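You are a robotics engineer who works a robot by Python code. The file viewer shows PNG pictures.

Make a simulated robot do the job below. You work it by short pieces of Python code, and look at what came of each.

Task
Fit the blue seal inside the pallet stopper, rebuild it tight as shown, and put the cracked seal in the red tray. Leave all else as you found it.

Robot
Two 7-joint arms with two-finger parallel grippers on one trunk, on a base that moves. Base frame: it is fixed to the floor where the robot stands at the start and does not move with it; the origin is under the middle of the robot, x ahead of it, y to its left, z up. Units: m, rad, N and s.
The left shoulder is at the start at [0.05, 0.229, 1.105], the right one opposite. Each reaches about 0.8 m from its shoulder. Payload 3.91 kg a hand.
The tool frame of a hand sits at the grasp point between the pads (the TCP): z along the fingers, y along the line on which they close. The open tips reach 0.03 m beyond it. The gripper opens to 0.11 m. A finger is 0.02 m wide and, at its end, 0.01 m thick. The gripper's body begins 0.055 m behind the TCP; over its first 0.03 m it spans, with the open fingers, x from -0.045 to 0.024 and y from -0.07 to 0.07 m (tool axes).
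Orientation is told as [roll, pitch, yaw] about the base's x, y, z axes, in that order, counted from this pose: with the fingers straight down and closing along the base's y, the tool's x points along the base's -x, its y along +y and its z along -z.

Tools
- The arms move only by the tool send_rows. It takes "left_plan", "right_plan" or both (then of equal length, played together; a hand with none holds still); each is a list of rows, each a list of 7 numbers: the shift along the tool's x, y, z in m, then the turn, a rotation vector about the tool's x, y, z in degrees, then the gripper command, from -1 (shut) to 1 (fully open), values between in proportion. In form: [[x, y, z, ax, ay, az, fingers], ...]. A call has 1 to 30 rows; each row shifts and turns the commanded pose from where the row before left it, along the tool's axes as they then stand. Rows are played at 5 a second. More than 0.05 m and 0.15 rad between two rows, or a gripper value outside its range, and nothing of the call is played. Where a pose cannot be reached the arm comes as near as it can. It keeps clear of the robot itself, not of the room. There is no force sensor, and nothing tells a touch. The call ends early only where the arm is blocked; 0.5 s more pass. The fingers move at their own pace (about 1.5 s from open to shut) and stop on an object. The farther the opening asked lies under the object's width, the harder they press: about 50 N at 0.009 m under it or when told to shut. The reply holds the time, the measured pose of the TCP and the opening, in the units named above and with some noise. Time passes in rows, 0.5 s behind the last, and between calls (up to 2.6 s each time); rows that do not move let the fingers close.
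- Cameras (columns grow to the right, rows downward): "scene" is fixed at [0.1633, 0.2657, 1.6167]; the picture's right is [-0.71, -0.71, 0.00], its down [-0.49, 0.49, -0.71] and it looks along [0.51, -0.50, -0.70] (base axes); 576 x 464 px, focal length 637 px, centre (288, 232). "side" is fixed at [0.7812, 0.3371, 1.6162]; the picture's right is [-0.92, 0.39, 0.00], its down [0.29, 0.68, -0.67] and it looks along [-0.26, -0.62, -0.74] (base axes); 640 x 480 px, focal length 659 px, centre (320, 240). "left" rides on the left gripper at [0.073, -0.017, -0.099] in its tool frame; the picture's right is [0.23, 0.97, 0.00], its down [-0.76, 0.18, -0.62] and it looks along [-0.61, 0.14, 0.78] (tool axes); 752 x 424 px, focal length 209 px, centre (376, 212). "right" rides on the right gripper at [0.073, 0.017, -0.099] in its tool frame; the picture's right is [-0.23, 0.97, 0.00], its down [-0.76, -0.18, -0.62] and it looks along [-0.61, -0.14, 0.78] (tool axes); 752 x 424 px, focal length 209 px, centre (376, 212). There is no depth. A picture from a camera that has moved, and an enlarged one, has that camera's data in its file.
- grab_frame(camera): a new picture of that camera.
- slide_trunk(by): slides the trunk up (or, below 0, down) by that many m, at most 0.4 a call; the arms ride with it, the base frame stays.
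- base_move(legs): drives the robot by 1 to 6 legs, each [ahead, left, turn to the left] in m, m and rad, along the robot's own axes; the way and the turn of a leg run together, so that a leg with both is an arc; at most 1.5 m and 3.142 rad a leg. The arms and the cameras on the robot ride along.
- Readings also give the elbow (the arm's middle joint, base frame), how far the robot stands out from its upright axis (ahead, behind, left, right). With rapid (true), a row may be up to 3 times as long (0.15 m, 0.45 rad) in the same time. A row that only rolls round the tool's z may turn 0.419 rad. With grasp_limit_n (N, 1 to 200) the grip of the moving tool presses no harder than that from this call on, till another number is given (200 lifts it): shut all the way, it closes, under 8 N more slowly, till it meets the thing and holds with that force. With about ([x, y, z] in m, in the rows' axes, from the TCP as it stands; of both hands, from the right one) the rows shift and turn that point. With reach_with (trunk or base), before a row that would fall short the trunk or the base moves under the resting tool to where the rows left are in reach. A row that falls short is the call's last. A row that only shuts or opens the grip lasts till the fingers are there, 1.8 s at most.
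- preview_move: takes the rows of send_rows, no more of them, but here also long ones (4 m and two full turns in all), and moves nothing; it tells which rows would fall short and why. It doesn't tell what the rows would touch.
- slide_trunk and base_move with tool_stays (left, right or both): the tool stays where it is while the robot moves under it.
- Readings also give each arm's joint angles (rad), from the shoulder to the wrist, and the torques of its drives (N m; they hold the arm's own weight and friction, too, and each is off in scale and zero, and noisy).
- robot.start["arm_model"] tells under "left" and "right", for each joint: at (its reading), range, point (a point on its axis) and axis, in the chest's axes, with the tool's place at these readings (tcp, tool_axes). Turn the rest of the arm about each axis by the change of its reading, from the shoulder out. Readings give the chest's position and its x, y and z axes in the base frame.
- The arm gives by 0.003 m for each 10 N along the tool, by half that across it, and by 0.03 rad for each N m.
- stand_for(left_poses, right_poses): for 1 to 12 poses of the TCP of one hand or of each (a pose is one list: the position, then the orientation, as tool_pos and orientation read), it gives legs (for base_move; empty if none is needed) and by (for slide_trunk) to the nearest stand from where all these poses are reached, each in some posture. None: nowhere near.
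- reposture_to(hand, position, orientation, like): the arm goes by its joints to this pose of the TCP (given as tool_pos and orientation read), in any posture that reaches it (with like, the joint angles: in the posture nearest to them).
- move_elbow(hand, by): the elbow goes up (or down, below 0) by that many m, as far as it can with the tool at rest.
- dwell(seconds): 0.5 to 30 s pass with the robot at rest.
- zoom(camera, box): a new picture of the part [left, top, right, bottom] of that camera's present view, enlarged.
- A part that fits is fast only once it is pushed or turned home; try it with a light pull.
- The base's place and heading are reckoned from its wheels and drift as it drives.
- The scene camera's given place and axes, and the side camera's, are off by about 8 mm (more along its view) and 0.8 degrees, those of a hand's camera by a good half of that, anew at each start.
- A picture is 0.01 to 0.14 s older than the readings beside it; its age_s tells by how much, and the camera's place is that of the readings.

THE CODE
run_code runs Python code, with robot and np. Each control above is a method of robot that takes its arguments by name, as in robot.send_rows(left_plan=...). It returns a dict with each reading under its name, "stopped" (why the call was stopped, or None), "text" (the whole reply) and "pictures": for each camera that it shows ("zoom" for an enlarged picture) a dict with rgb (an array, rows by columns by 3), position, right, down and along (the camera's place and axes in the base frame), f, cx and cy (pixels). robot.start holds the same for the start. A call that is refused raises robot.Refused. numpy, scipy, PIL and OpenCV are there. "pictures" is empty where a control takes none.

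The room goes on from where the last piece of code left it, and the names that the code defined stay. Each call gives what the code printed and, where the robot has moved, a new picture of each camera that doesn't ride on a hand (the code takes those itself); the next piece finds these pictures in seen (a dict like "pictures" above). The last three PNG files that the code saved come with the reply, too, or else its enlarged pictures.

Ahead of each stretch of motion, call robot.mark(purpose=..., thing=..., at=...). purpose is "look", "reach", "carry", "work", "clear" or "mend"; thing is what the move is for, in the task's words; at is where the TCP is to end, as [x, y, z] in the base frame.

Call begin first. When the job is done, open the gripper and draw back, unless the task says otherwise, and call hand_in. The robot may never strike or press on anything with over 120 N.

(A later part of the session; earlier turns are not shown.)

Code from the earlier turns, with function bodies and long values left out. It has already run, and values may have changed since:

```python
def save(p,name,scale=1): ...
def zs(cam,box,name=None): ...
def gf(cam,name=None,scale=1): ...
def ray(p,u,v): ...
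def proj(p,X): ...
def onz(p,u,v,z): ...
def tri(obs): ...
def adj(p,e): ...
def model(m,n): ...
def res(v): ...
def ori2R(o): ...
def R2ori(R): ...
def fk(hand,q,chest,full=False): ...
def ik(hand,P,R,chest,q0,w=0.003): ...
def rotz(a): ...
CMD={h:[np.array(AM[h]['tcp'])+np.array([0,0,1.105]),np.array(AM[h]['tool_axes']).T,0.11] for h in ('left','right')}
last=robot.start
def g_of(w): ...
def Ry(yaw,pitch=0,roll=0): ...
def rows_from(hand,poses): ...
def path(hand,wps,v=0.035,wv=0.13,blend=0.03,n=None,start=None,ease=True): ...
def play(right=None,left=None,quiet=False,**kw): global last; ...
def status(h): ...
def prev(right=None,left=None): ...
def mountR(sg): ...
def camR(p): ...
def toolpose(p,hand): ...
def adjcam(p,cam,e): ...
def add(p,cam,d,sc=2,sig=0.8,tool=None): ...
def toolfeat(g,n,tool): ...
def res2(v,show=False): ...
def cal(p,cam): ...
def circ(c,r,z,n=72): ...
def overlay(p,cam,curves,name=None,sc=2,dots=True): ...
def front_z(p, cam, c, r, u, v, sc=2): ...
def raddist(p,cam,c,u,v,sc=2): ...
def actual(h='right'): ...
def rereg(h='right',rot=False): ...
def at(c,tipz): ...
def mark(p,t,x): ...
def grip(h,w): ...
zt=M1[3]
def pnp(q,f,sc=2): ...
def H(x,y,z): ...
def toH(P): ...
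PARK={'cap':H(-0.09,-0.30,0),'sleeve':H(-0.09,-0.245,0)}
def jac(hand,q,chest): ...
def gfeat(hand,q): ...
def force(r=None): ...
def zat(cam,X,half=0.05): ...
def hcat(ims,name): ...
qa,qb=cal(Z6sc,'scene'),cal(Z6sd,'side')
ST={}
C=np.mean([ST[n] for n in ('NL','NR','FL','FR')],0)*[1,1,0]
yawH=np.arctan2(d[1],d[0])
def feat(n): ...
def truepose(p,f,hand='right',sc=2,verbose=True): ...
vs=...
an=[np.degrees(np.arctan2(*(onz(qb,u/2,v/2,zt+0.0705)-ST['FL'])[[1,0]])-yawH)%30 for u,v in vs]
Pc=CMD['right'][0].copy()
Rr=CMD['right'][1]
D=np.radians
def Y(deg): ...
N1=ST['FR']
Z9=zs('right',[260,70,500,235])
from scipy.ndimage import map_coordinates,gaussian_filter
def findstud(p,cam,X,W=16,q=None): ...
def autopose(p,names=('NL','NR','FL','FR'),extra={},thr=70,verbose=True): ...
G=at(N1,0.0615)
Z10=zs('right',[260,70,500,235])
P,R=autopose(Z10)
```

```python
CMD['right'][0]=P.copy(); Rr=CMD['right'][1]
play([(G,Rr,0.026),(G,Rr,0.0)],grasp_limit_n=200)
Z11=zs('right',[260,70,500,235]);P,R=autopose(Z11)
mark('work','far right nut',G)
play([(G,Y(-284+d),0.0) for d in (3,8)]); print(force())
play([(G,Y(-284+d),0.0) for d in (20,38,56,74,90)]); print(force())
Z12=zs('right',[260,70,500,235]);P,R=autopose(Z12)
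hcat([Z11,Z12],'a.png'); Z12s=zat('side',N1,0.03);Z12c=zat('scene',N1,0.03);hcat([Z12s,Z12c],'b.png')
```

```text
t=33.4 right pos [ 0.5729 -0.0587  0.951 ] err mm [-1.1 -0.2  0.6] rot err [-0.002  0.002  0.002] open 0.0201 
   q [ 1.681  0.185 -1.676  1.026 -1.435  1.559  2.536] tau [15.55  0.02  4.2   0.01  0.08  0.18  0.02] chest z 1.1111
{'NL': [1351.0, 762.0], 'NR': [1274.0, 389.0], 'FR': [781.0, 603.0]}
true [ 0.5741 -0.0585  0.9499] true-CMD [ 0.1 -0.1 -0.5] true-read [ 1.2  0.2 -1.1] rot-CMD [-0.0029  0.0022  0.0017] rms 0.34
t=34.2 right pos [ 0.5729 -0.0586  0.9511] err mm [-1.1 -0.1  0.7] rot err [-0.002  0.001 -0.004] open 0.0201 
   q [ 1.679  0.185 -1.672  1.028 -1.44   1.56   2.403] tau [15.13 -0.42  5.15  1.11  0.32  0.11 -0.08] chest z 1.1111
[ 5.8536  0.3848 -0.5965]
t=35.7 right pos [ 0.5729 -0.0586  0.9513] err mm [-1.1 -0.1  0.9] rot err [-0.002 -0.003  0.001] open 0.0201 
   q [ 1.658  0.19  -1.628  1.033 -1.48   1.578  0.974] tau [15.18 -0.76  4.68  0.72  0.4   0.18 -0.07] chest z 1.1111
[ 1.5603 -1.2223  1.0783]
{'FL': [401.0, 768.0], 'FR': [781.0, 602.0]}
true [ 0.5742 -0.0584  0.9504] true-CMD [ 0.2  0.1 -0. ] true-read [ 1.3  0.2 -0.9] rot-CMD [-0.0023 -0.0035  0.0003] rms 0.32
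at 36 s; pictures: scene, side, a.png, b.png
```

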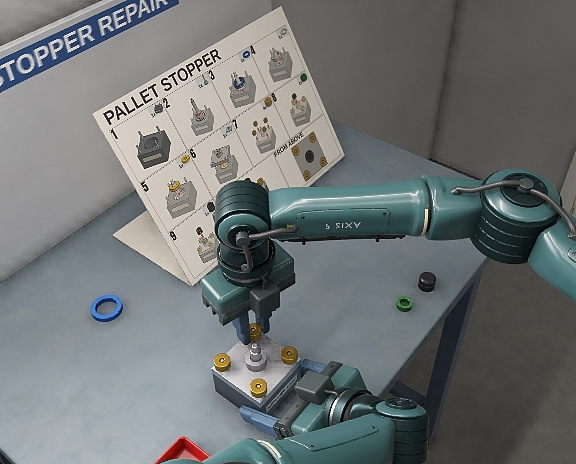

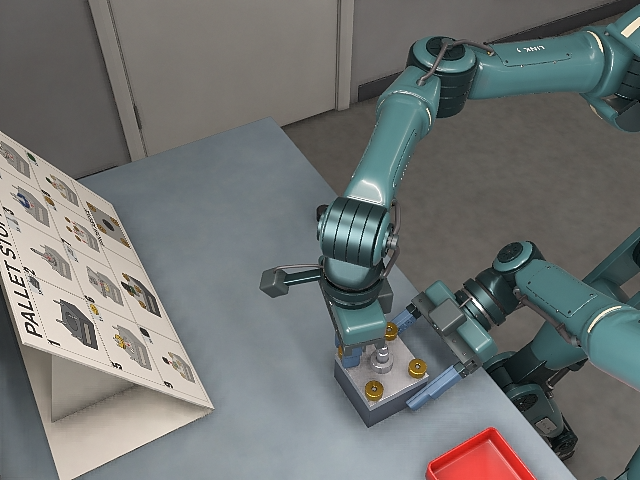

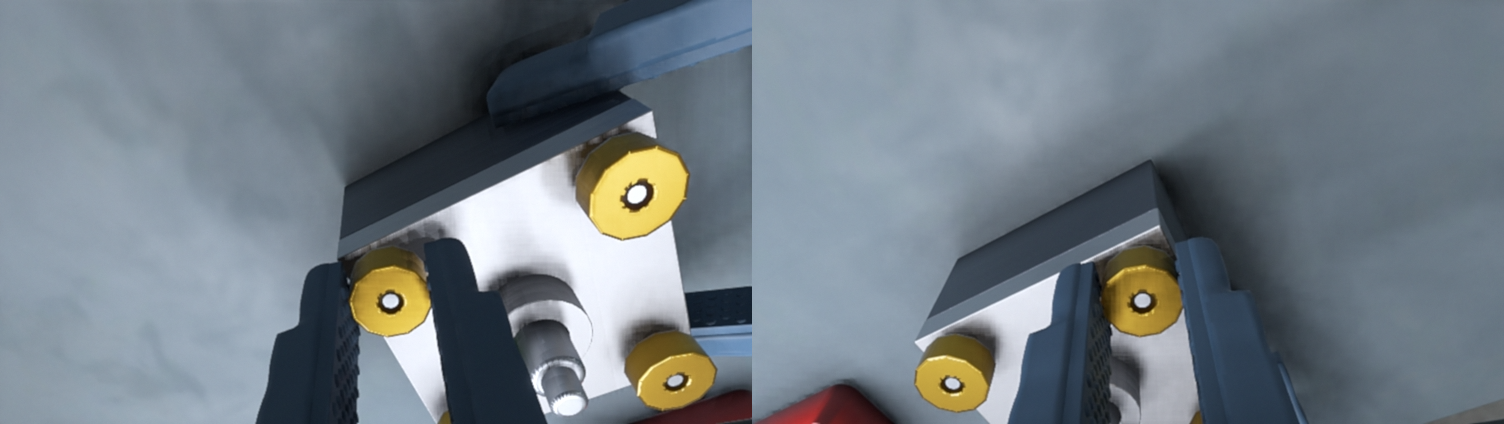

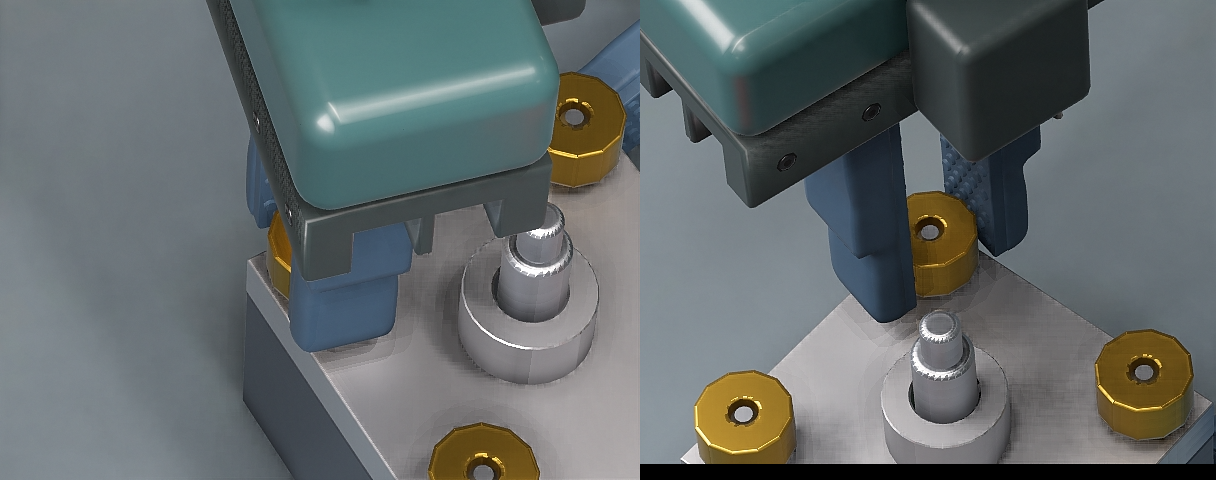

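```python
def turn(P0,a0,a1,dz=0,step=20,w=0.0,dz0=0):
    n=int(np.ceil(abs(a1-a0)/step))+1; wt=np.ones(n); 
    if n>2: wt[[0,-1]]=0.5
    f=np.cumsum(wt)/wt.sum()
    return [(np.array(P0)+[0,0,dz0+dz*x],Y(a0+(a1-a0)*x),w) for x in f]
play(turn(G,-194,-84,dz=0.002),rapid=True); print(force())
Z13=zs('right',[260,70,500,235]);P,R=autopose(Z13)
play(turn(G,-84,16,dz0=0.002,dz=0.001),rapid=True); print(force())
Z14=zs('right',[260,70,500,235]);P,R=autopose(Z14)
hcat([Z13,Z14],'a.png');Z14s=zat('side',N1,0.03);Z14c=zat('scene',N1,0.03);hcat([Z14s,Z14c],'b.png')
```

```text
t=37.5 right pos [ 0.5739 -0.0591  0.9509] err mm [-0.1 -0.6 -1.5] rot err [ 0.003 -0.001  0.002] open 0.0201 
   q [ 1.637  0.194 -1.585  1.035 -1.513  1.599 -0.948] tau [15.81 -1.53  5.68  1.11  0.37  0.07 -0.02] chest z 1.111
[ 0.7455 -3.1512 -0.1517]
{'NL': [101.0, 139.0]}
true [ 0.5738 -0.058   0.9506] true-CMD [-0.2  0.5 -1.8] true-read [-0.1  1.1 -0.3] rot-CMD [ 0.004  -0.0006  0.002 ] rms 0.07
t=39.0 right pos [ 0.5739 -0.0592  0.9512] err mm [-0.1 -0.7 -2.2] rot err [-0.001  0.004  0.002] open 0.0201 
   q [ 1.623  0.188 -1.56   1.026 -1.534  1.618 -2.697] tau [16.2  -0.34  5.55  0.23 -0.04  0.02 -0.09] chest z 1.1111
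[-3.1527 -2.142   0.2078]
{'NL': [1471.0, 74.0], 'NR': [830.0, 38.0], 'FL': [1249.0, 620.0], 'FR': [781.0, 600.0]}
true [ 0.5739 -0.0586  0.9508] true-CMD [-0.1 -0.1 -2.6] true-read [-0.   0.6 -0.4] rot-CMD [-0.0012  0.0051 -0.0001] rms 0.6
at 39 s; pictures: scene, side, a.png, b.png
```

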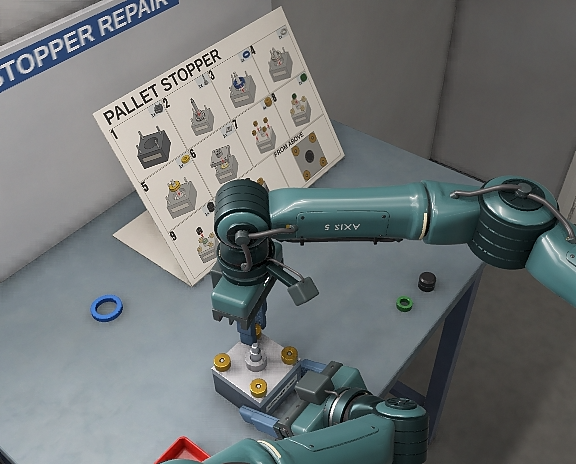

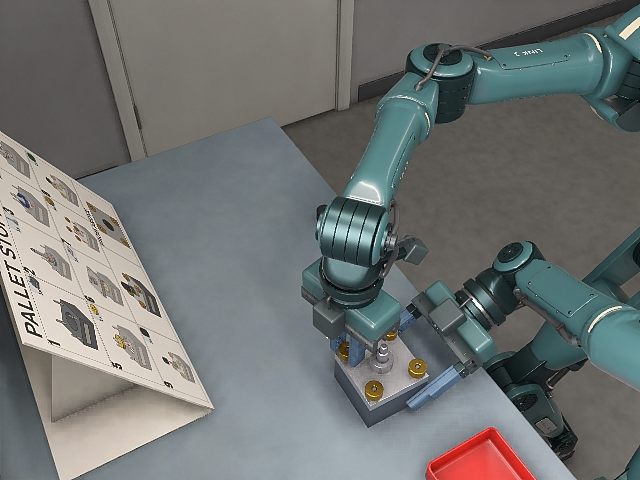

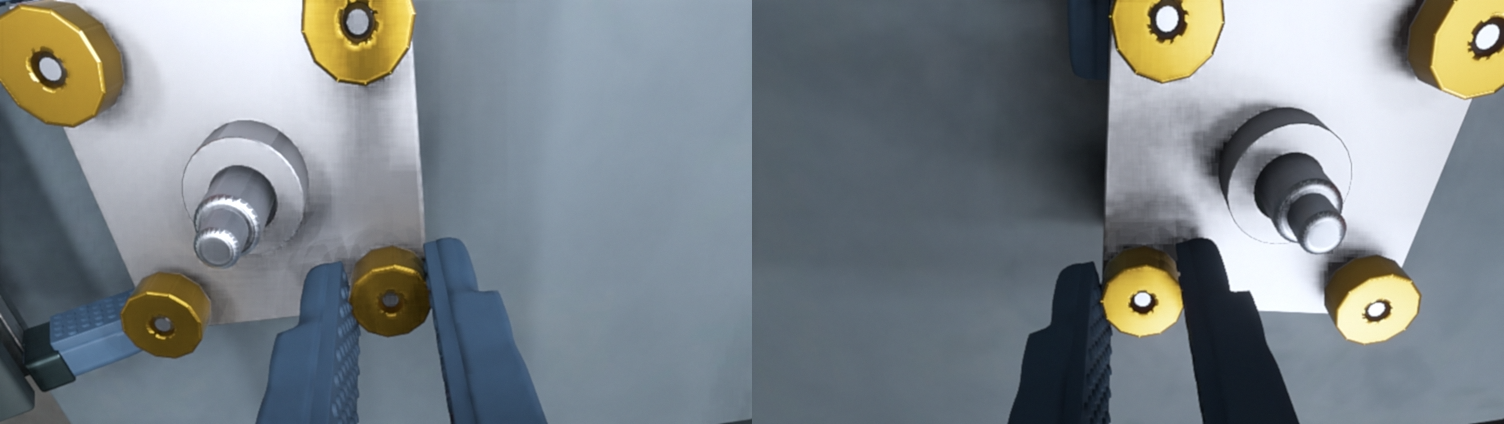

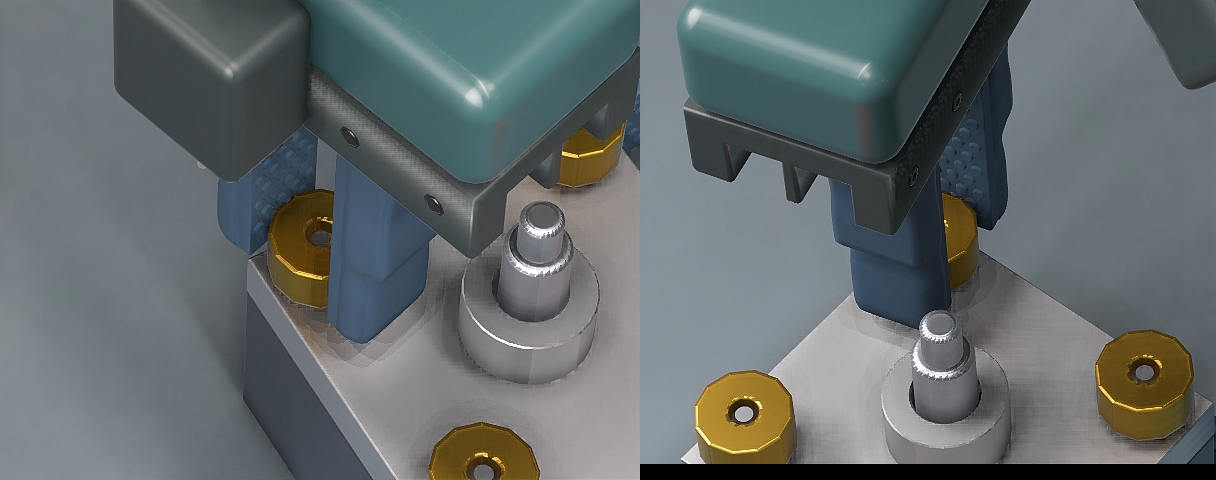

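```python
def rewind(P0,a0,a1,w=0.028):
    Pc,Rc,_=CMD['right']
    play([(Pc.copy(),Rc,w)],quiet=True)
    t=turn(P0,a0,a1,step=24,w=w)
    play(t+[(t[-1][0],t[-1][1],0.0)],rapid=True,quiet=True)
def look(verbose=True):
    p=zs('right',[260,70,500,235]); P,R=autopose(p,verbose=verbose); return p,P,R
G1=G+[0,0,0.0008]
rewind(G1,16,-284); status('right'); Za,P,R=look()
play(turn(G1,-284,-180,dz=0.003),rapid=True); print(force()); Zb,P,R=look()
play(turn(G1,-180,-75,dz0=0.003,dz=0.0005),rapid=True); print(force()); Zc,P,R=look()
hcat([Za,Zc],'a.png')
```

```text
t=42.8 right pos [ 0.5718 -0.0595  0.9516] err mm [-2.2 -1.   0.4] rot err [ 0.003 -0.004 -0.002] open 0.0201 
   q [ 1.684  0.194 -1.672  1.04  -1.436  1.553  2.546] tau [15.06 -0.46  4.99  0.06  0.26  0.49 -0.07] chest z 1.1089
{'NL': [1350.0, 758.0], 'NR': [1273.0, 387.0], 'FR': [781.0, 600.0]}
true [ 0.5739 -0.0587  0.9506] true-CMD [-0.1 -0.2 -0.6] true-read [ 2.1  0.8 -1. ] rot-CMD [ 0.0027 -0.0046 -0.0023] rms 0.35
t=44.6 right pos [ 0.572  -0.0593  0.9519] err mm [-2.  -0.8 -2.3] rot err [ 0.  0. -0.] open 0.0201 
   q [ 1.656  0.192 -1.616  1.033 -1.484  1.587  0.728] tau [18.12 -0.87  6.48  0.84  0.33  0.21 -0.07] chest z 1.1089
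[ 2.4613 -1.4228 -4.978 ]
{'FL': [345.0, 686.0], 'FR': [781.0, 599.0]}
true [ 0.5743 -0.0584  0.9511] true-CMD [ 0.3  0.1 -3.1] true-read [ 2.3  0.9 -0.8] rot-CMD [ 0.0001  0.0007 -0.0002] rms 0.14
t=46.3 right pos [ 0.5727 -0.0573  0.9519] err mm [-1.3  1.2 -2.8] rot err [-0.002  0.     0.002] open 0.0201 
   q [ 1.639  0.188 -1.58   1.026 -1.517  1.611 -1.107] tau [19.81  0.07  7.33 -0.48 -0.15  0.05 -0.08] chest z 1.1089
[-5.7216 -2.4412 -5.9934]
{'FL': [818.0, 37.0]}
true [ 0.5742 -0.0583  0.9514] true-CMD [ 0.2  0.1 -3.3] true-read [ 1.5 -1.  -0.5] rot-CMD [-0.002   0.0009  0.0018] rms 0.02
at 46 s; pictures: scene, side, a.png
```

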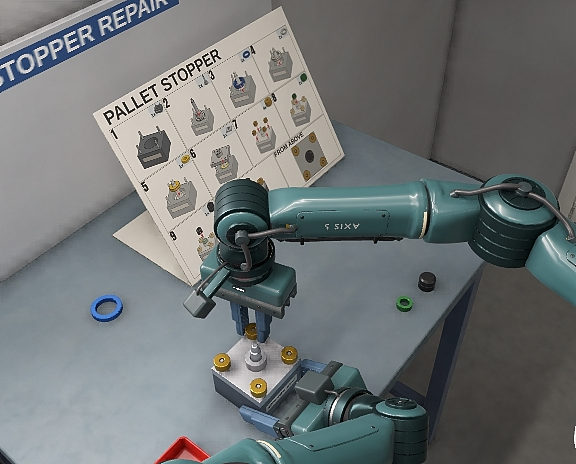

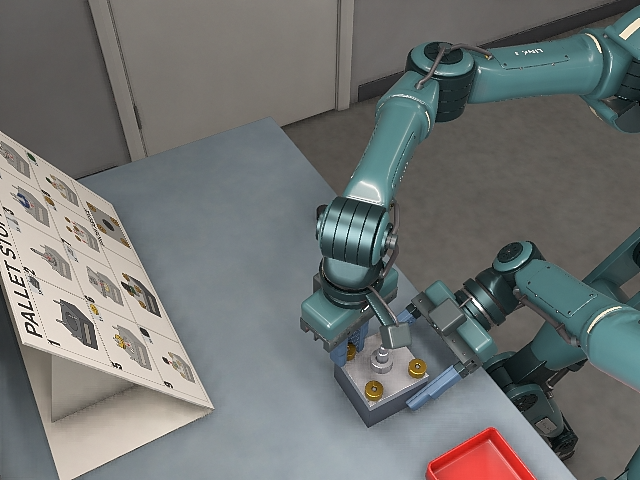

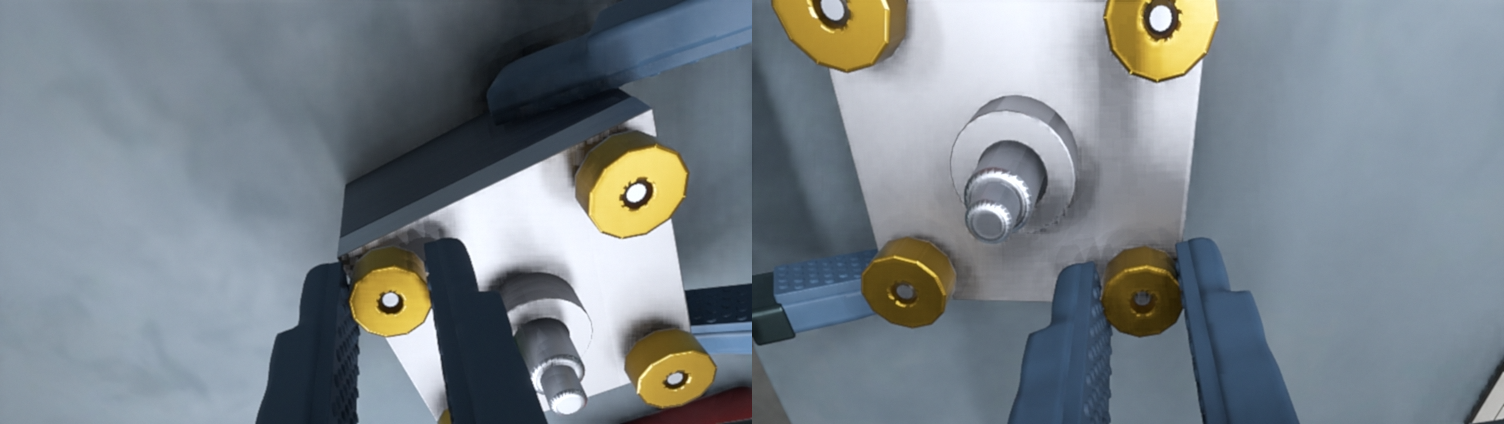

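```python
play(turn(G1,-75,26,dz0=0.0035,dz=0.0),rapid=True); print(force()); Zc,P,R=look()
hcat([Zc,zat('side',N1,0.03)],'a.png')
```

```text
t=48.0 right pos [ 0.5726 -0.0573  0.9523] err mm [-1.4  1.2 -2.4] rot err [-0.004 -0.001  0.002] open 0.0201 
   q [ 1.627  0.188 -1.557  1.031 -1.541  1.621 -2.868] tau [18.08 -1.11  7.13  1.15  0.49 -0.07 -0.05] chest z 1.1089
[ 1.2572 -2.4467 -4.9803]
{'NR': [940.0, 55.0], 'FL': [1215.0, 683.0], 'FR': [781.0, 597.0]}
true [ 0.5738 -0.0584  0.9514] true-CMD [-0.2  0.  -3.3] true-read [ 1.2 -1.1 -0.9] rot-CMD [-0.0048 -0.0019  0.0003] rms 0.92
at 48 s; pictures: scene, side, a.png
```

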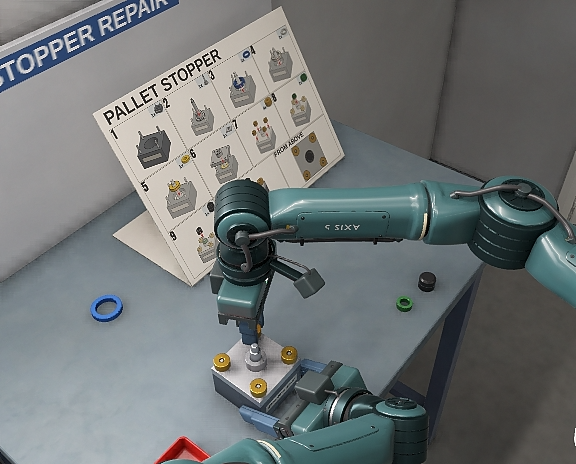

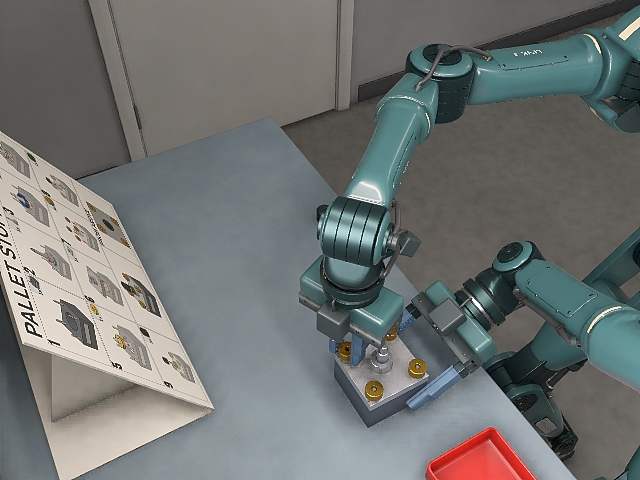

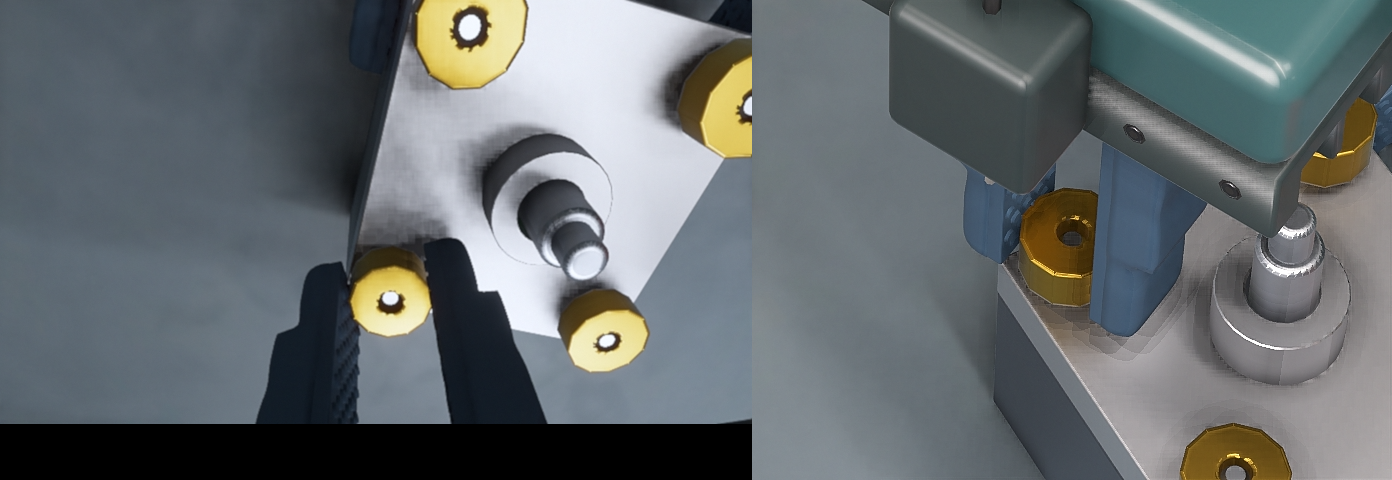

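```python
G2=G+[0,0,0.0014]
rewind(G2,26,-304); Za,P,R=look(); z0=P[2]; zr0=last['right_tool_pos'][2]
tot=610; a=-304; dz0=0
for a1 in (-244,-184,-124,-64,26):
    play(turn(G2,a,a1,dz0=dz0,dz=0.0035-dz0+0.0001),rapid=True,quiet=True); dz0=0.0036; tot+=a1-a; a=a1
    print(tot,force().round(1),(last['right_tool_pos'][2]-zr0)*1000,(fk('right',last['right_joint angles'],np.array(last['chest position']))[0][2]))
    if last['right_tool_pos'][2]-zr0>0.0022 and force()[2]>-2.5: break
Zc,P,R=look();hcat([Zc,zat('side',N1,0.03)],'a.png')
```

```text
{'NL': [1467.0, 581.0], 'NR': [1199.0, 227.0], 'FR': [781.0, 603.0]}
true [ 0.5737 -0.0587  0.9505] true-CMD [-0.3 -0.2 -1.3] true-read [ 0.9 -0.5 -1. ] rot-CMD [-0.0006 -0.0065  0.0003] rms 0.51
670 [ 5.   0.4 -6.5] 0.39999999999995595 0.9505490694472476
730 [  2.8   1.5 -10. ] 0.39999999999995595 0.9515842033597985
790 [ 5.2  1.2 -8.8] 0.7000000000000339 0.9519713936452031
850 [ 1.7 -0.1 -8.6] 0.39999999999995595 0.9508654505141808
940 [ 4.4 -1.  -7.7] 0.9000000000000119 0.9519565400287896
{'NR': [939.0, 57.0], 'FL': [1215.0, 683.0], 'FR': [781.0, 600.0]}
true [ 0.5736 -0.0585  0.9512] true-CMD [-0.4 -0.  -4.2] true-read [ 2.1 -0.9 -1.2] rot-CMD [-0.0041 -0.0038 -0.0015] rms 1.06
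at 58 s; pictures: scene, side, a.png
```

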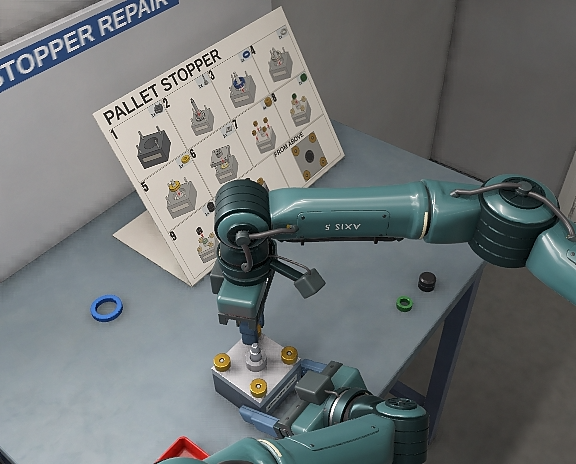

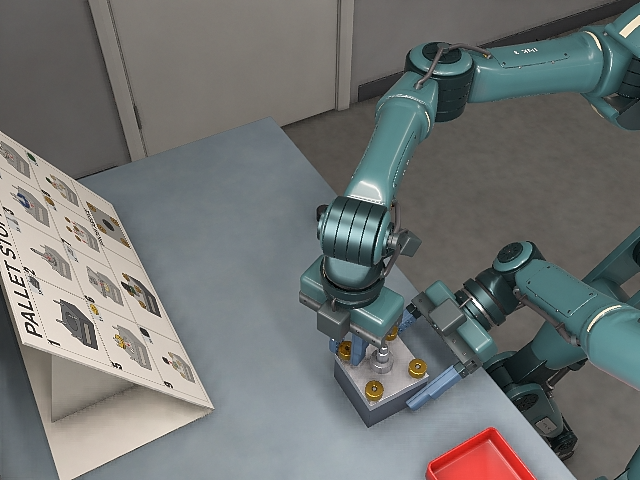

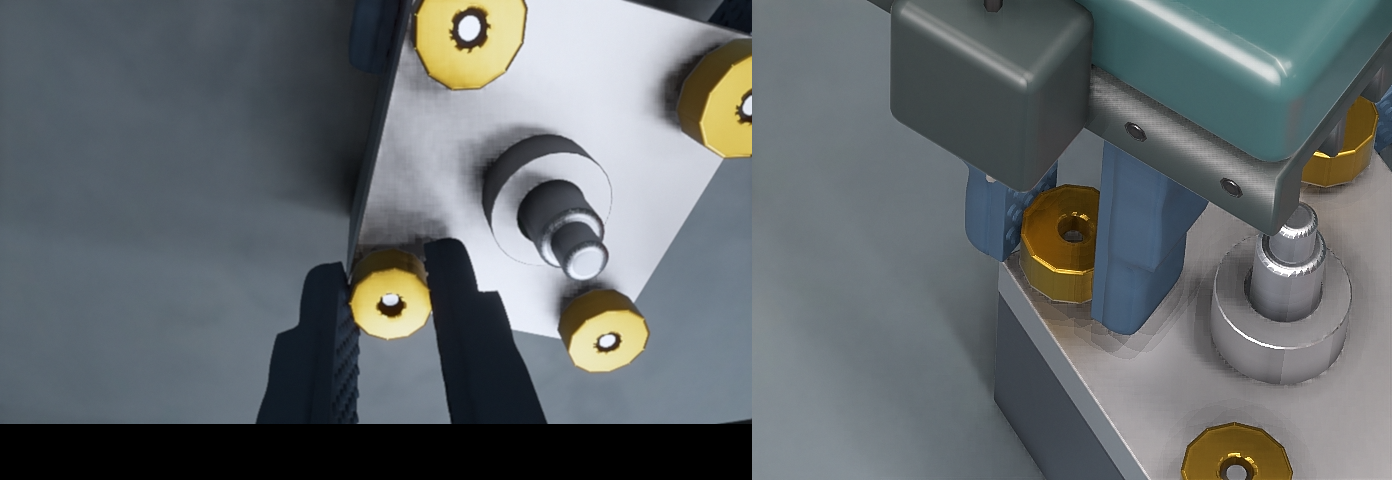

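```python
def look2(own,verbose=False):
    p=zs('right',[230,50,530,235]); P,R=autopose(p,names=[n for n in ('NL','NR','FL','FR') if n!=own],verbose=verbose,thr=60); return p,P,R
tot=940
for k in range(2):
    Gk=G+[0,0,tot/360*0.001]
    rewind(Gk,26,-304); Za,P0_,R=look2('FR')
    play(turn(Gk,-304,-139,dz=0.003,step=24),rapid=True,quiet=True); f1=force(); z1=last['right_tool_pos'][2]
    play(turn(Gk,-139,26,dz0=0.003,dz=0.0003,step=24),rapid=True,quiet=True); tot+=330
    Zc,P,R=look2('FR'); print(tot,f1.round(1),z1,force().round(1),last['right_tool_pos'][2],'rise',(P[2]-P0_[2])*1000,'lag',(CMD['right'][0]-P)*1000)
    if (CMD['right'][0]-P)[2]<0.0013: break
hcat([Zc,zat('side',N1,0.03)],'a.png')
```

```text
1270 [-5.2 -2.6 -2.9] 0.9542 [ 4.5 -0.3 -5.3] 0.9542 rise 0.8867954576136095 lag [-0.1095 -0.1881  3.569 ]
1600 [ 4.5  0.4 -2.1] 0.9535 [-3.3 -2.1 -0.4] 0.957 rise 3.253800188331213 lag [ 0.2462 -0.2079  1.5448]
at 75 s; pictures: scene, side, a.png
```

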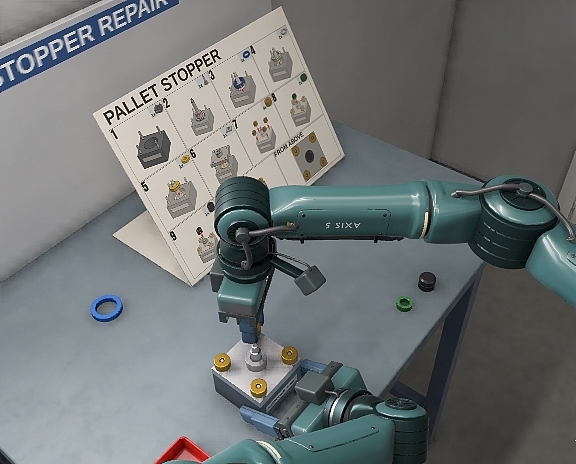

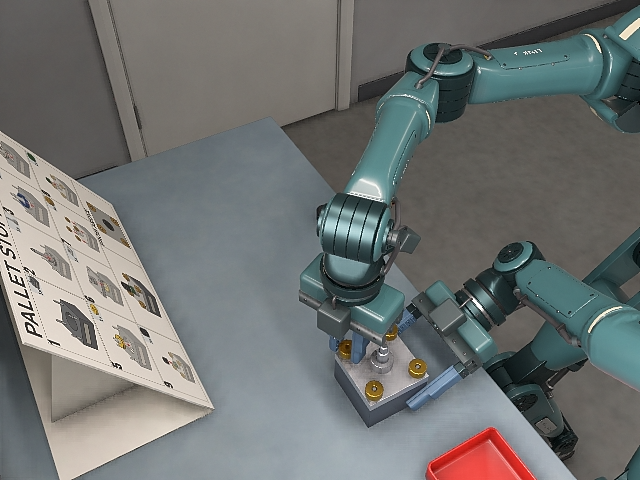

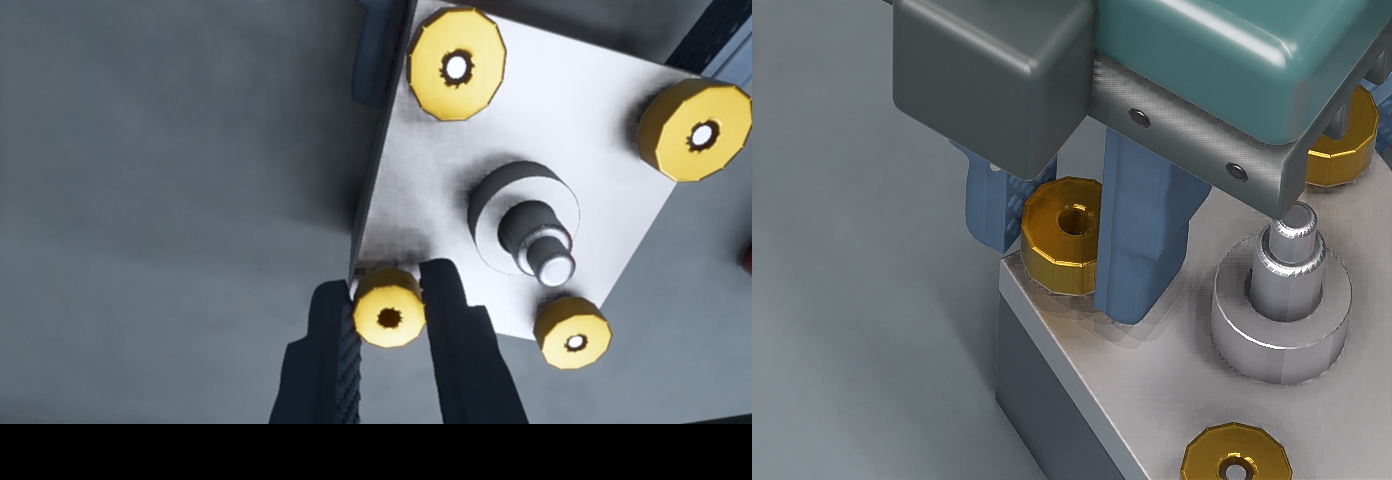

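```python
for n,xy in {'FR':(0.05,-0.305),'NR':(0.005,-0.305),'FL':(-0.04,-0.305),'NL':(-0.04,-0.26)}.items(): PARK[n]=H(xy[0],xy[1],0)
P=at(PARK['FR'],0.0048); mark('carry','far right nut',P)
play([(CMD['right'][0]+[0,0,d],Y(26),0.0) for d in (0.004,0.010)],quiet=True); print(force())
assert force()[2]>-4
play(path('right',[(at(N1,0.105),Y(20),0.0),(at(PARK['FR'],0.075)+[0,0.03,0],Y(-90),0.0),(at(PARK['FR'],0.02),Y(-135),0.0),(P,None,0.0)],v=[0.015,0.04,0.03,0.007],wv=0.25,blend=0.02),rapid=True)
print(force()); Zn=zs('right',[300,90,480,235]); Zs=zat('side',ST['FR'],0.025); hcat([Zn,Zs],'a.png')
```

```text
[-1.9792 -0.7373  0.8286]
t=79.1 right pos [ 0.6213 -0.3283  0.8933] err mm [-2.1  0.4 -0.4] rot err [-0.001 -0.004  0.003] open 0.0203 
   q [ 1.522  0.553 -1.583  0.777 -1.574  1.511 -0.677] tau [14.22  0.35  3.84  0.74  0.   -0.06  0.02] chest z 1.116
[ 1.1233 -0.2738  2.2769]
at 79 s; pictures: scene, side, a.png
```

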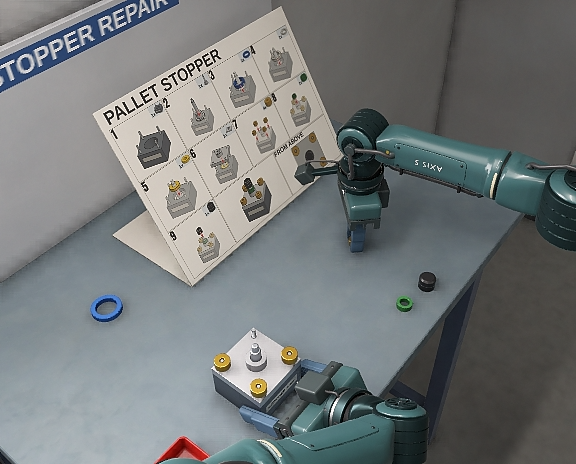

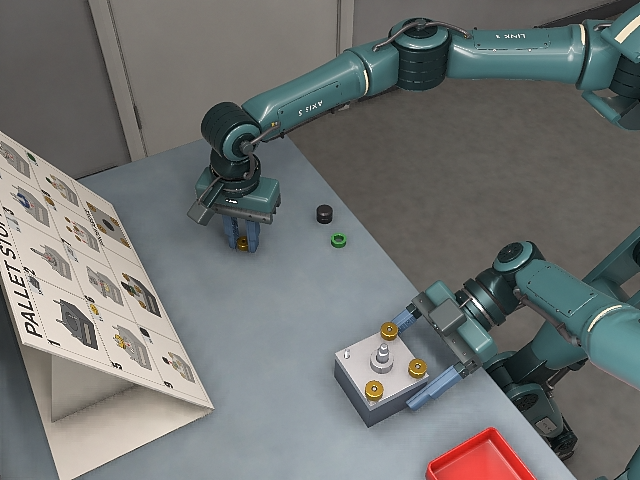

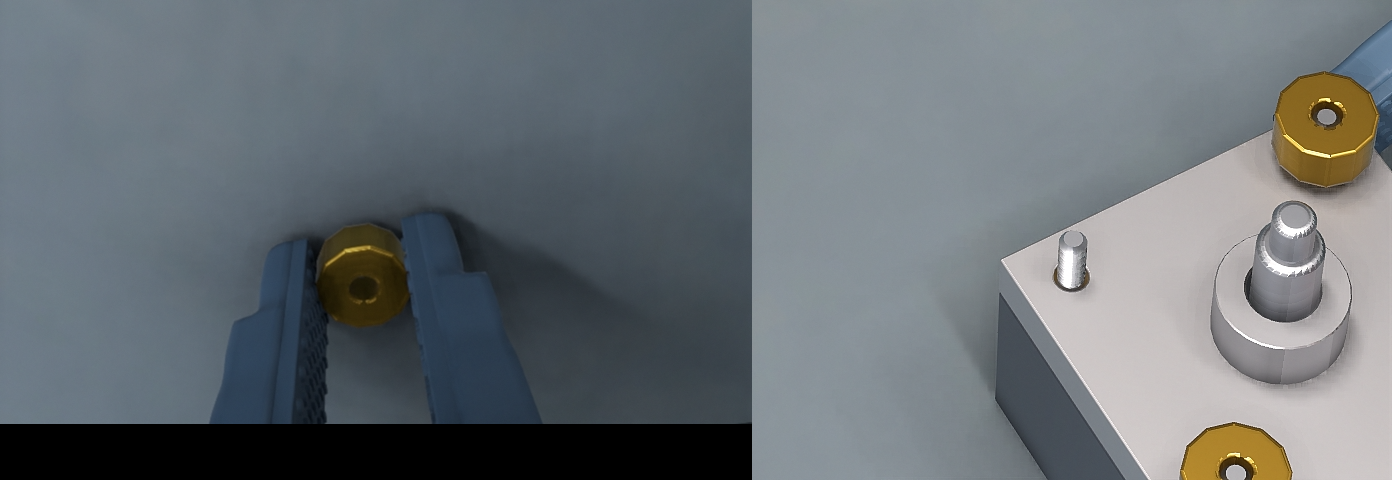

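```python
def release(name,thing,w=0.032):
    Pc,Rc,_=CMD['right']; PARK[name+'_cmd']=(Pc.copy(),Rc.copy(),np.array(last['right_tool_pos']))
    mark('clear',thing,Pc+[0,0,0.04]); play([(Pc.copy(),Rc,w)],quiet=True)
def to_nut(n,thing,ya,y0=-284):
    N=ST[n]; Pc=CMD['right'][0].copy()
    mark('reach',thing,at(N,0.0615))
    mid=at(N,0.112)+np.array([0,-0.10,0])
    p=path('right',[(Pc+[0,0,0.04],Y(ya-5),0.032),(mid,Y((ya+y0)/2-25),0.032),(at(N,0.114),Y(y0+5),0.032),(at(N,0.080),Y(y0),0.031)],v=[0.025,0.04,0.035,0.015],wv=0.25,blend=0.02)
    play(p,rapid=True)
    Z=zs('right',[230,50,530,235]); P,R=autopose(Z,names=[k for k in ON]); return Z,P,R
ON=['NL','NR','FL']
release('FR','far right nut')
Z,P,R=to_nut('NR','near right nut',-135)
overlay(Z,'right',[ST[n] for n in ST],'a.png',sc=1)
Gn=at(ST['NR'],0.0615)
print(robot.preview_move(right_plan=[[0,0,0.0185,0,0,0,-0.5]]+[[0,0,0,0,0,-20,-0.5]]*16)['text'])
```

```text
t=83.2 right pos [ 0.5101 -0.0641  0.968 ] err mm [-2.1  1.4 -0.9] rot err [-0.003  0.001  0.005] open 0.0309 
   q [ 1.714  0.346 -1.639  1.405 -1.436  1.574  2.754] tau [14.53  0.09  5.62 -0.03 -0.04  0.04 -0.05] chest z 1.1155
{'NL': [909.0, 823.0], 'NR': [771.0, 568.0]}
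true [ 0.512  -0.0648  0.9672] true-CMD [-0.2  0.7 -1.7] true-read [ 1.9 -0.7 -0.8] rot-CMD [-0.0027  0.0008  0.0046] rms 0.3
every row is in reach
at 83 s; pictures: scene, side, a.png
```

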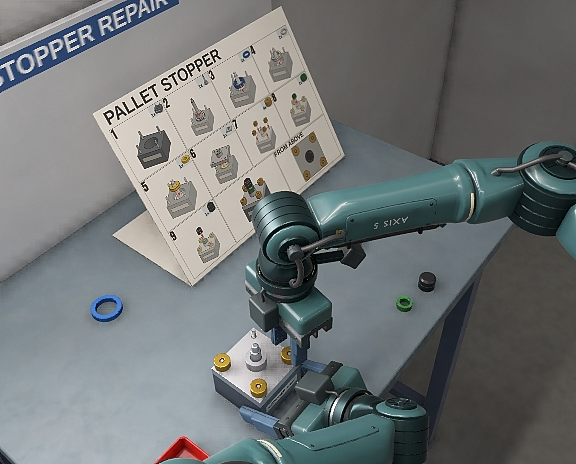

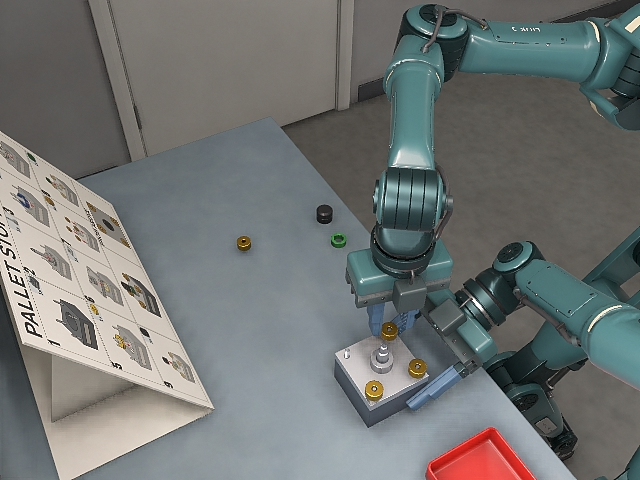

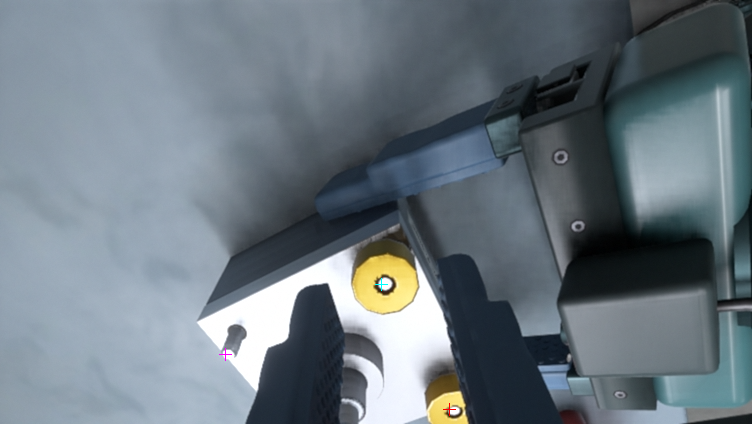

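```python
def rewind(P0,a0,a1,w=0.028):
    Pc,Rc,_=CMD['right']
    t=turn(P0,a0,a1,step=24.5,w=w)
    play([(Pc.copy(),Rc,w)]+t+[(t[-1][0],t[-1][1],0.0)],rapid=True,quiet=True)
def pose_on(own=None,verbose=False):
    p=zs('right',[230,50,530,235]); names=[n for n in ON if n!=own]
    P,R=autopose(p,names=names,verbose=verbose,thr=60); return p,P,R
def grip_nut(n,P):
    Gn=at(ST[n],0.0615); CMD['right'][0]=P.copy(); Rr=CMD['right'][1]
    play(path('right',[(Gn,None,0.029)],v=0.008),quiet=True)
    Z,P,R=pose_on(None,True)
    assert np.abs(P-Gn).max()<0.0025
    CMD['right'][0]=P.copy()
    play([(Gn,Rr,0.026),(Gn,Rr,0.0)]); return Gn
def unscrew(n,thing,Gn,a0,strokes=5):
    q7=last['right_joint angles'][6]
    aE=a0+np.degrees(q7+2.87); aS=aE-330; print('range',aS,aE)
    mark('work',thing,Gn+[0,0,0.005]); tot=0
    for k in range(strokes):
        Gk=Gn+[0,0,tot/360*0.001]
        if k: rewind(Gk,aE,aS); a0=aS
        if k<strokes-1: t=turn(Gk,a0,aE,dz=0.0012,step=24)
        else: t=turn(Gk,a0,a0+150,dz=0.003,step=24)[:-1]; t+=turn(Gk,a0+140,aE,dz0=0.003,dz=0.001,step=24)
        if k==0: t=[(Gk,Y(a0+4),0.0)]+t
        play(t,rapid=True,quiet=True); tot+=aE-a0
        print(round(tot),force().round(1),last['right_tool_pos'],last['right_opening'],last['right_joint torques'][6],last['right_joint angles'][6])
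        assert 0.019<last['right_opening']<0.023
    return aE
Gn=grip_nut('NR',P)
aE=unscrew('NR','near right nut',Gn,-284)
hcat([zs('right',[230,50,530,235]),zat('side',ST['NR'],0.03)],'a.png')
```

```text
{'NR': [775.0, 629.0]}
true [ 0.5115 -0.0669  0.9526] true-CMD [-0.8 -1.4  2.2] true-read [ 1.8 -1.3 -0.5] rot-CMD [-0.0025  0.0006  0.0052] rms 0.07
t=85.2 right pos [ 0.5114 -0.0646  0.9503] err mm [-0.8  0.9 -0.1] rot err [-0.003 -0.001  0.005] open 0.0206 
   q [ 1.686  0.349 -1.655  1.412 -1.459  1.546  2.758] tau [12.18 -0.51  4.88  0.41  0.34 -0.15 -0.04] chest z 1.1156
range -291.5393529003727 38.460647099627295
322 [-4.2 -3.5  4.6] [0.5104, -0.064, 0.9519] 0.0206 -0.07 -2.862
652 [-0.5 -1.1  1.8] [0.5121, -0.0631, 0.9516] 0.0202 -0.09 -2.866
982 [2.2 0.4 1.1] [0.5123, -0.0645, 0.952] 0.0202 -0.05 -2.862
1312 [-2.5 -1.7  1.9] [0.5121, -0.064, 0.9531] 0.0202 0.01 -2.868
1642 [-1.9 -1.7  1.3] [0.5124, -0.0641, 0.9551] 0.0202 0.01 -2.871
at 119 s; pictures: scene, side, a.png
```

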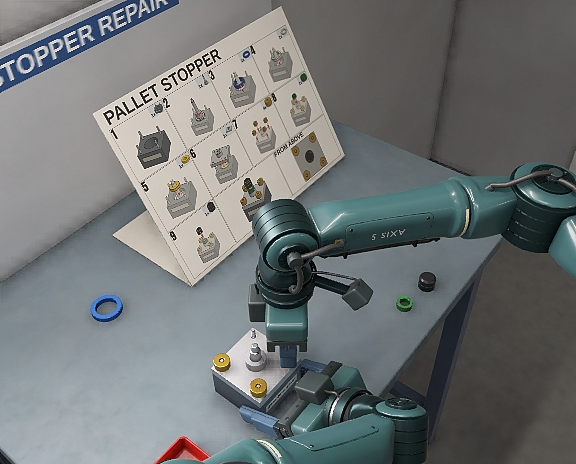

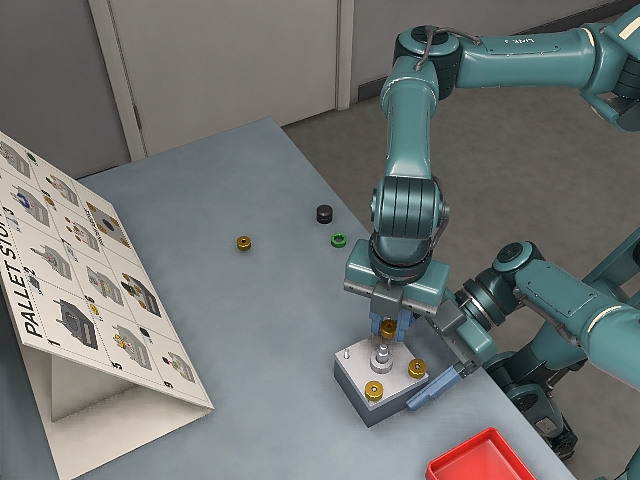

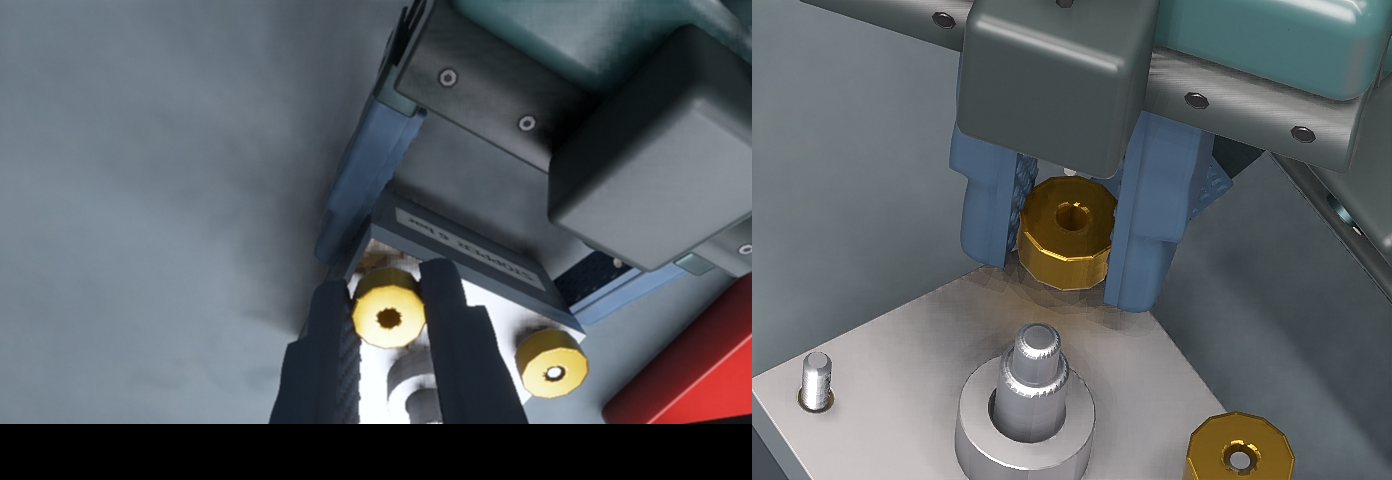

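```python
def park_nut(n,thing,aE):
    N=ST[n]; P=at(PARK[n],0.0052); mark('carry',thing,P)
    play([(CMD['right'][0]+[0,0,d],Y(aE),0.0) for d in (0.003,0.008)],quiet=True); print('lift',force().round(1),last['right_tool_pos'],CMD['right'][0])
    assert force()[2]>-4
    CMD['right'][0][2]+=0.6*(last['right_tool_pos'][2]+0.0005-CMD['right'][0][2])
    hi=0.118 if n in('FL','NL') else 0.105
    w=[(at(N,hi),Y(aE-8),0.0)]
    if n in('FL','NL'): w+=[(at(N,hi)+[0,-0.08,0],Y(aE-50),0.0)]
    w+=[(at(PARK[n],0.075)+[0,0.03,0],Y(-100),0.0),(at(PARK[n],0.02),Y(-135),0.0),(P,None,0.0)]
    play(path('right',w,v=[0.018]+[0.04]*(len(w)-3)+[0.03,0.007],wv=0.25,blend=0.015),rapid=True)
    print(force().round(1)); ON.remove(n)
park_nut('NR','near right nut',aE)
hcat([zs('right',[300,90,480,235]),zat('side',PARK['NR'],0.05)],'a.png')
```

```text
lift [-0.4 -1.3 -0.4] [0.51, -0.0634, 0.965] [ 0.5122 -0.0655  0.966 ]
t=123.1 right pos [ 0.5787 -0.3337  0.8935] err mm [ 0.  -0.  -0.6] rot err [-0.003  0.004  0.002] open 0.0202 
   q [ 1.536  0.735 -1.607  1.107 -1.567  1.508 -0.529] tau [13.27 -0.23  4.71  0.55 -0.02 -0.28 -0.05] chest z 1.1123
[-1.9 -0.5  2.9]
at 123 s; pictures: scene, side, a.png
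```

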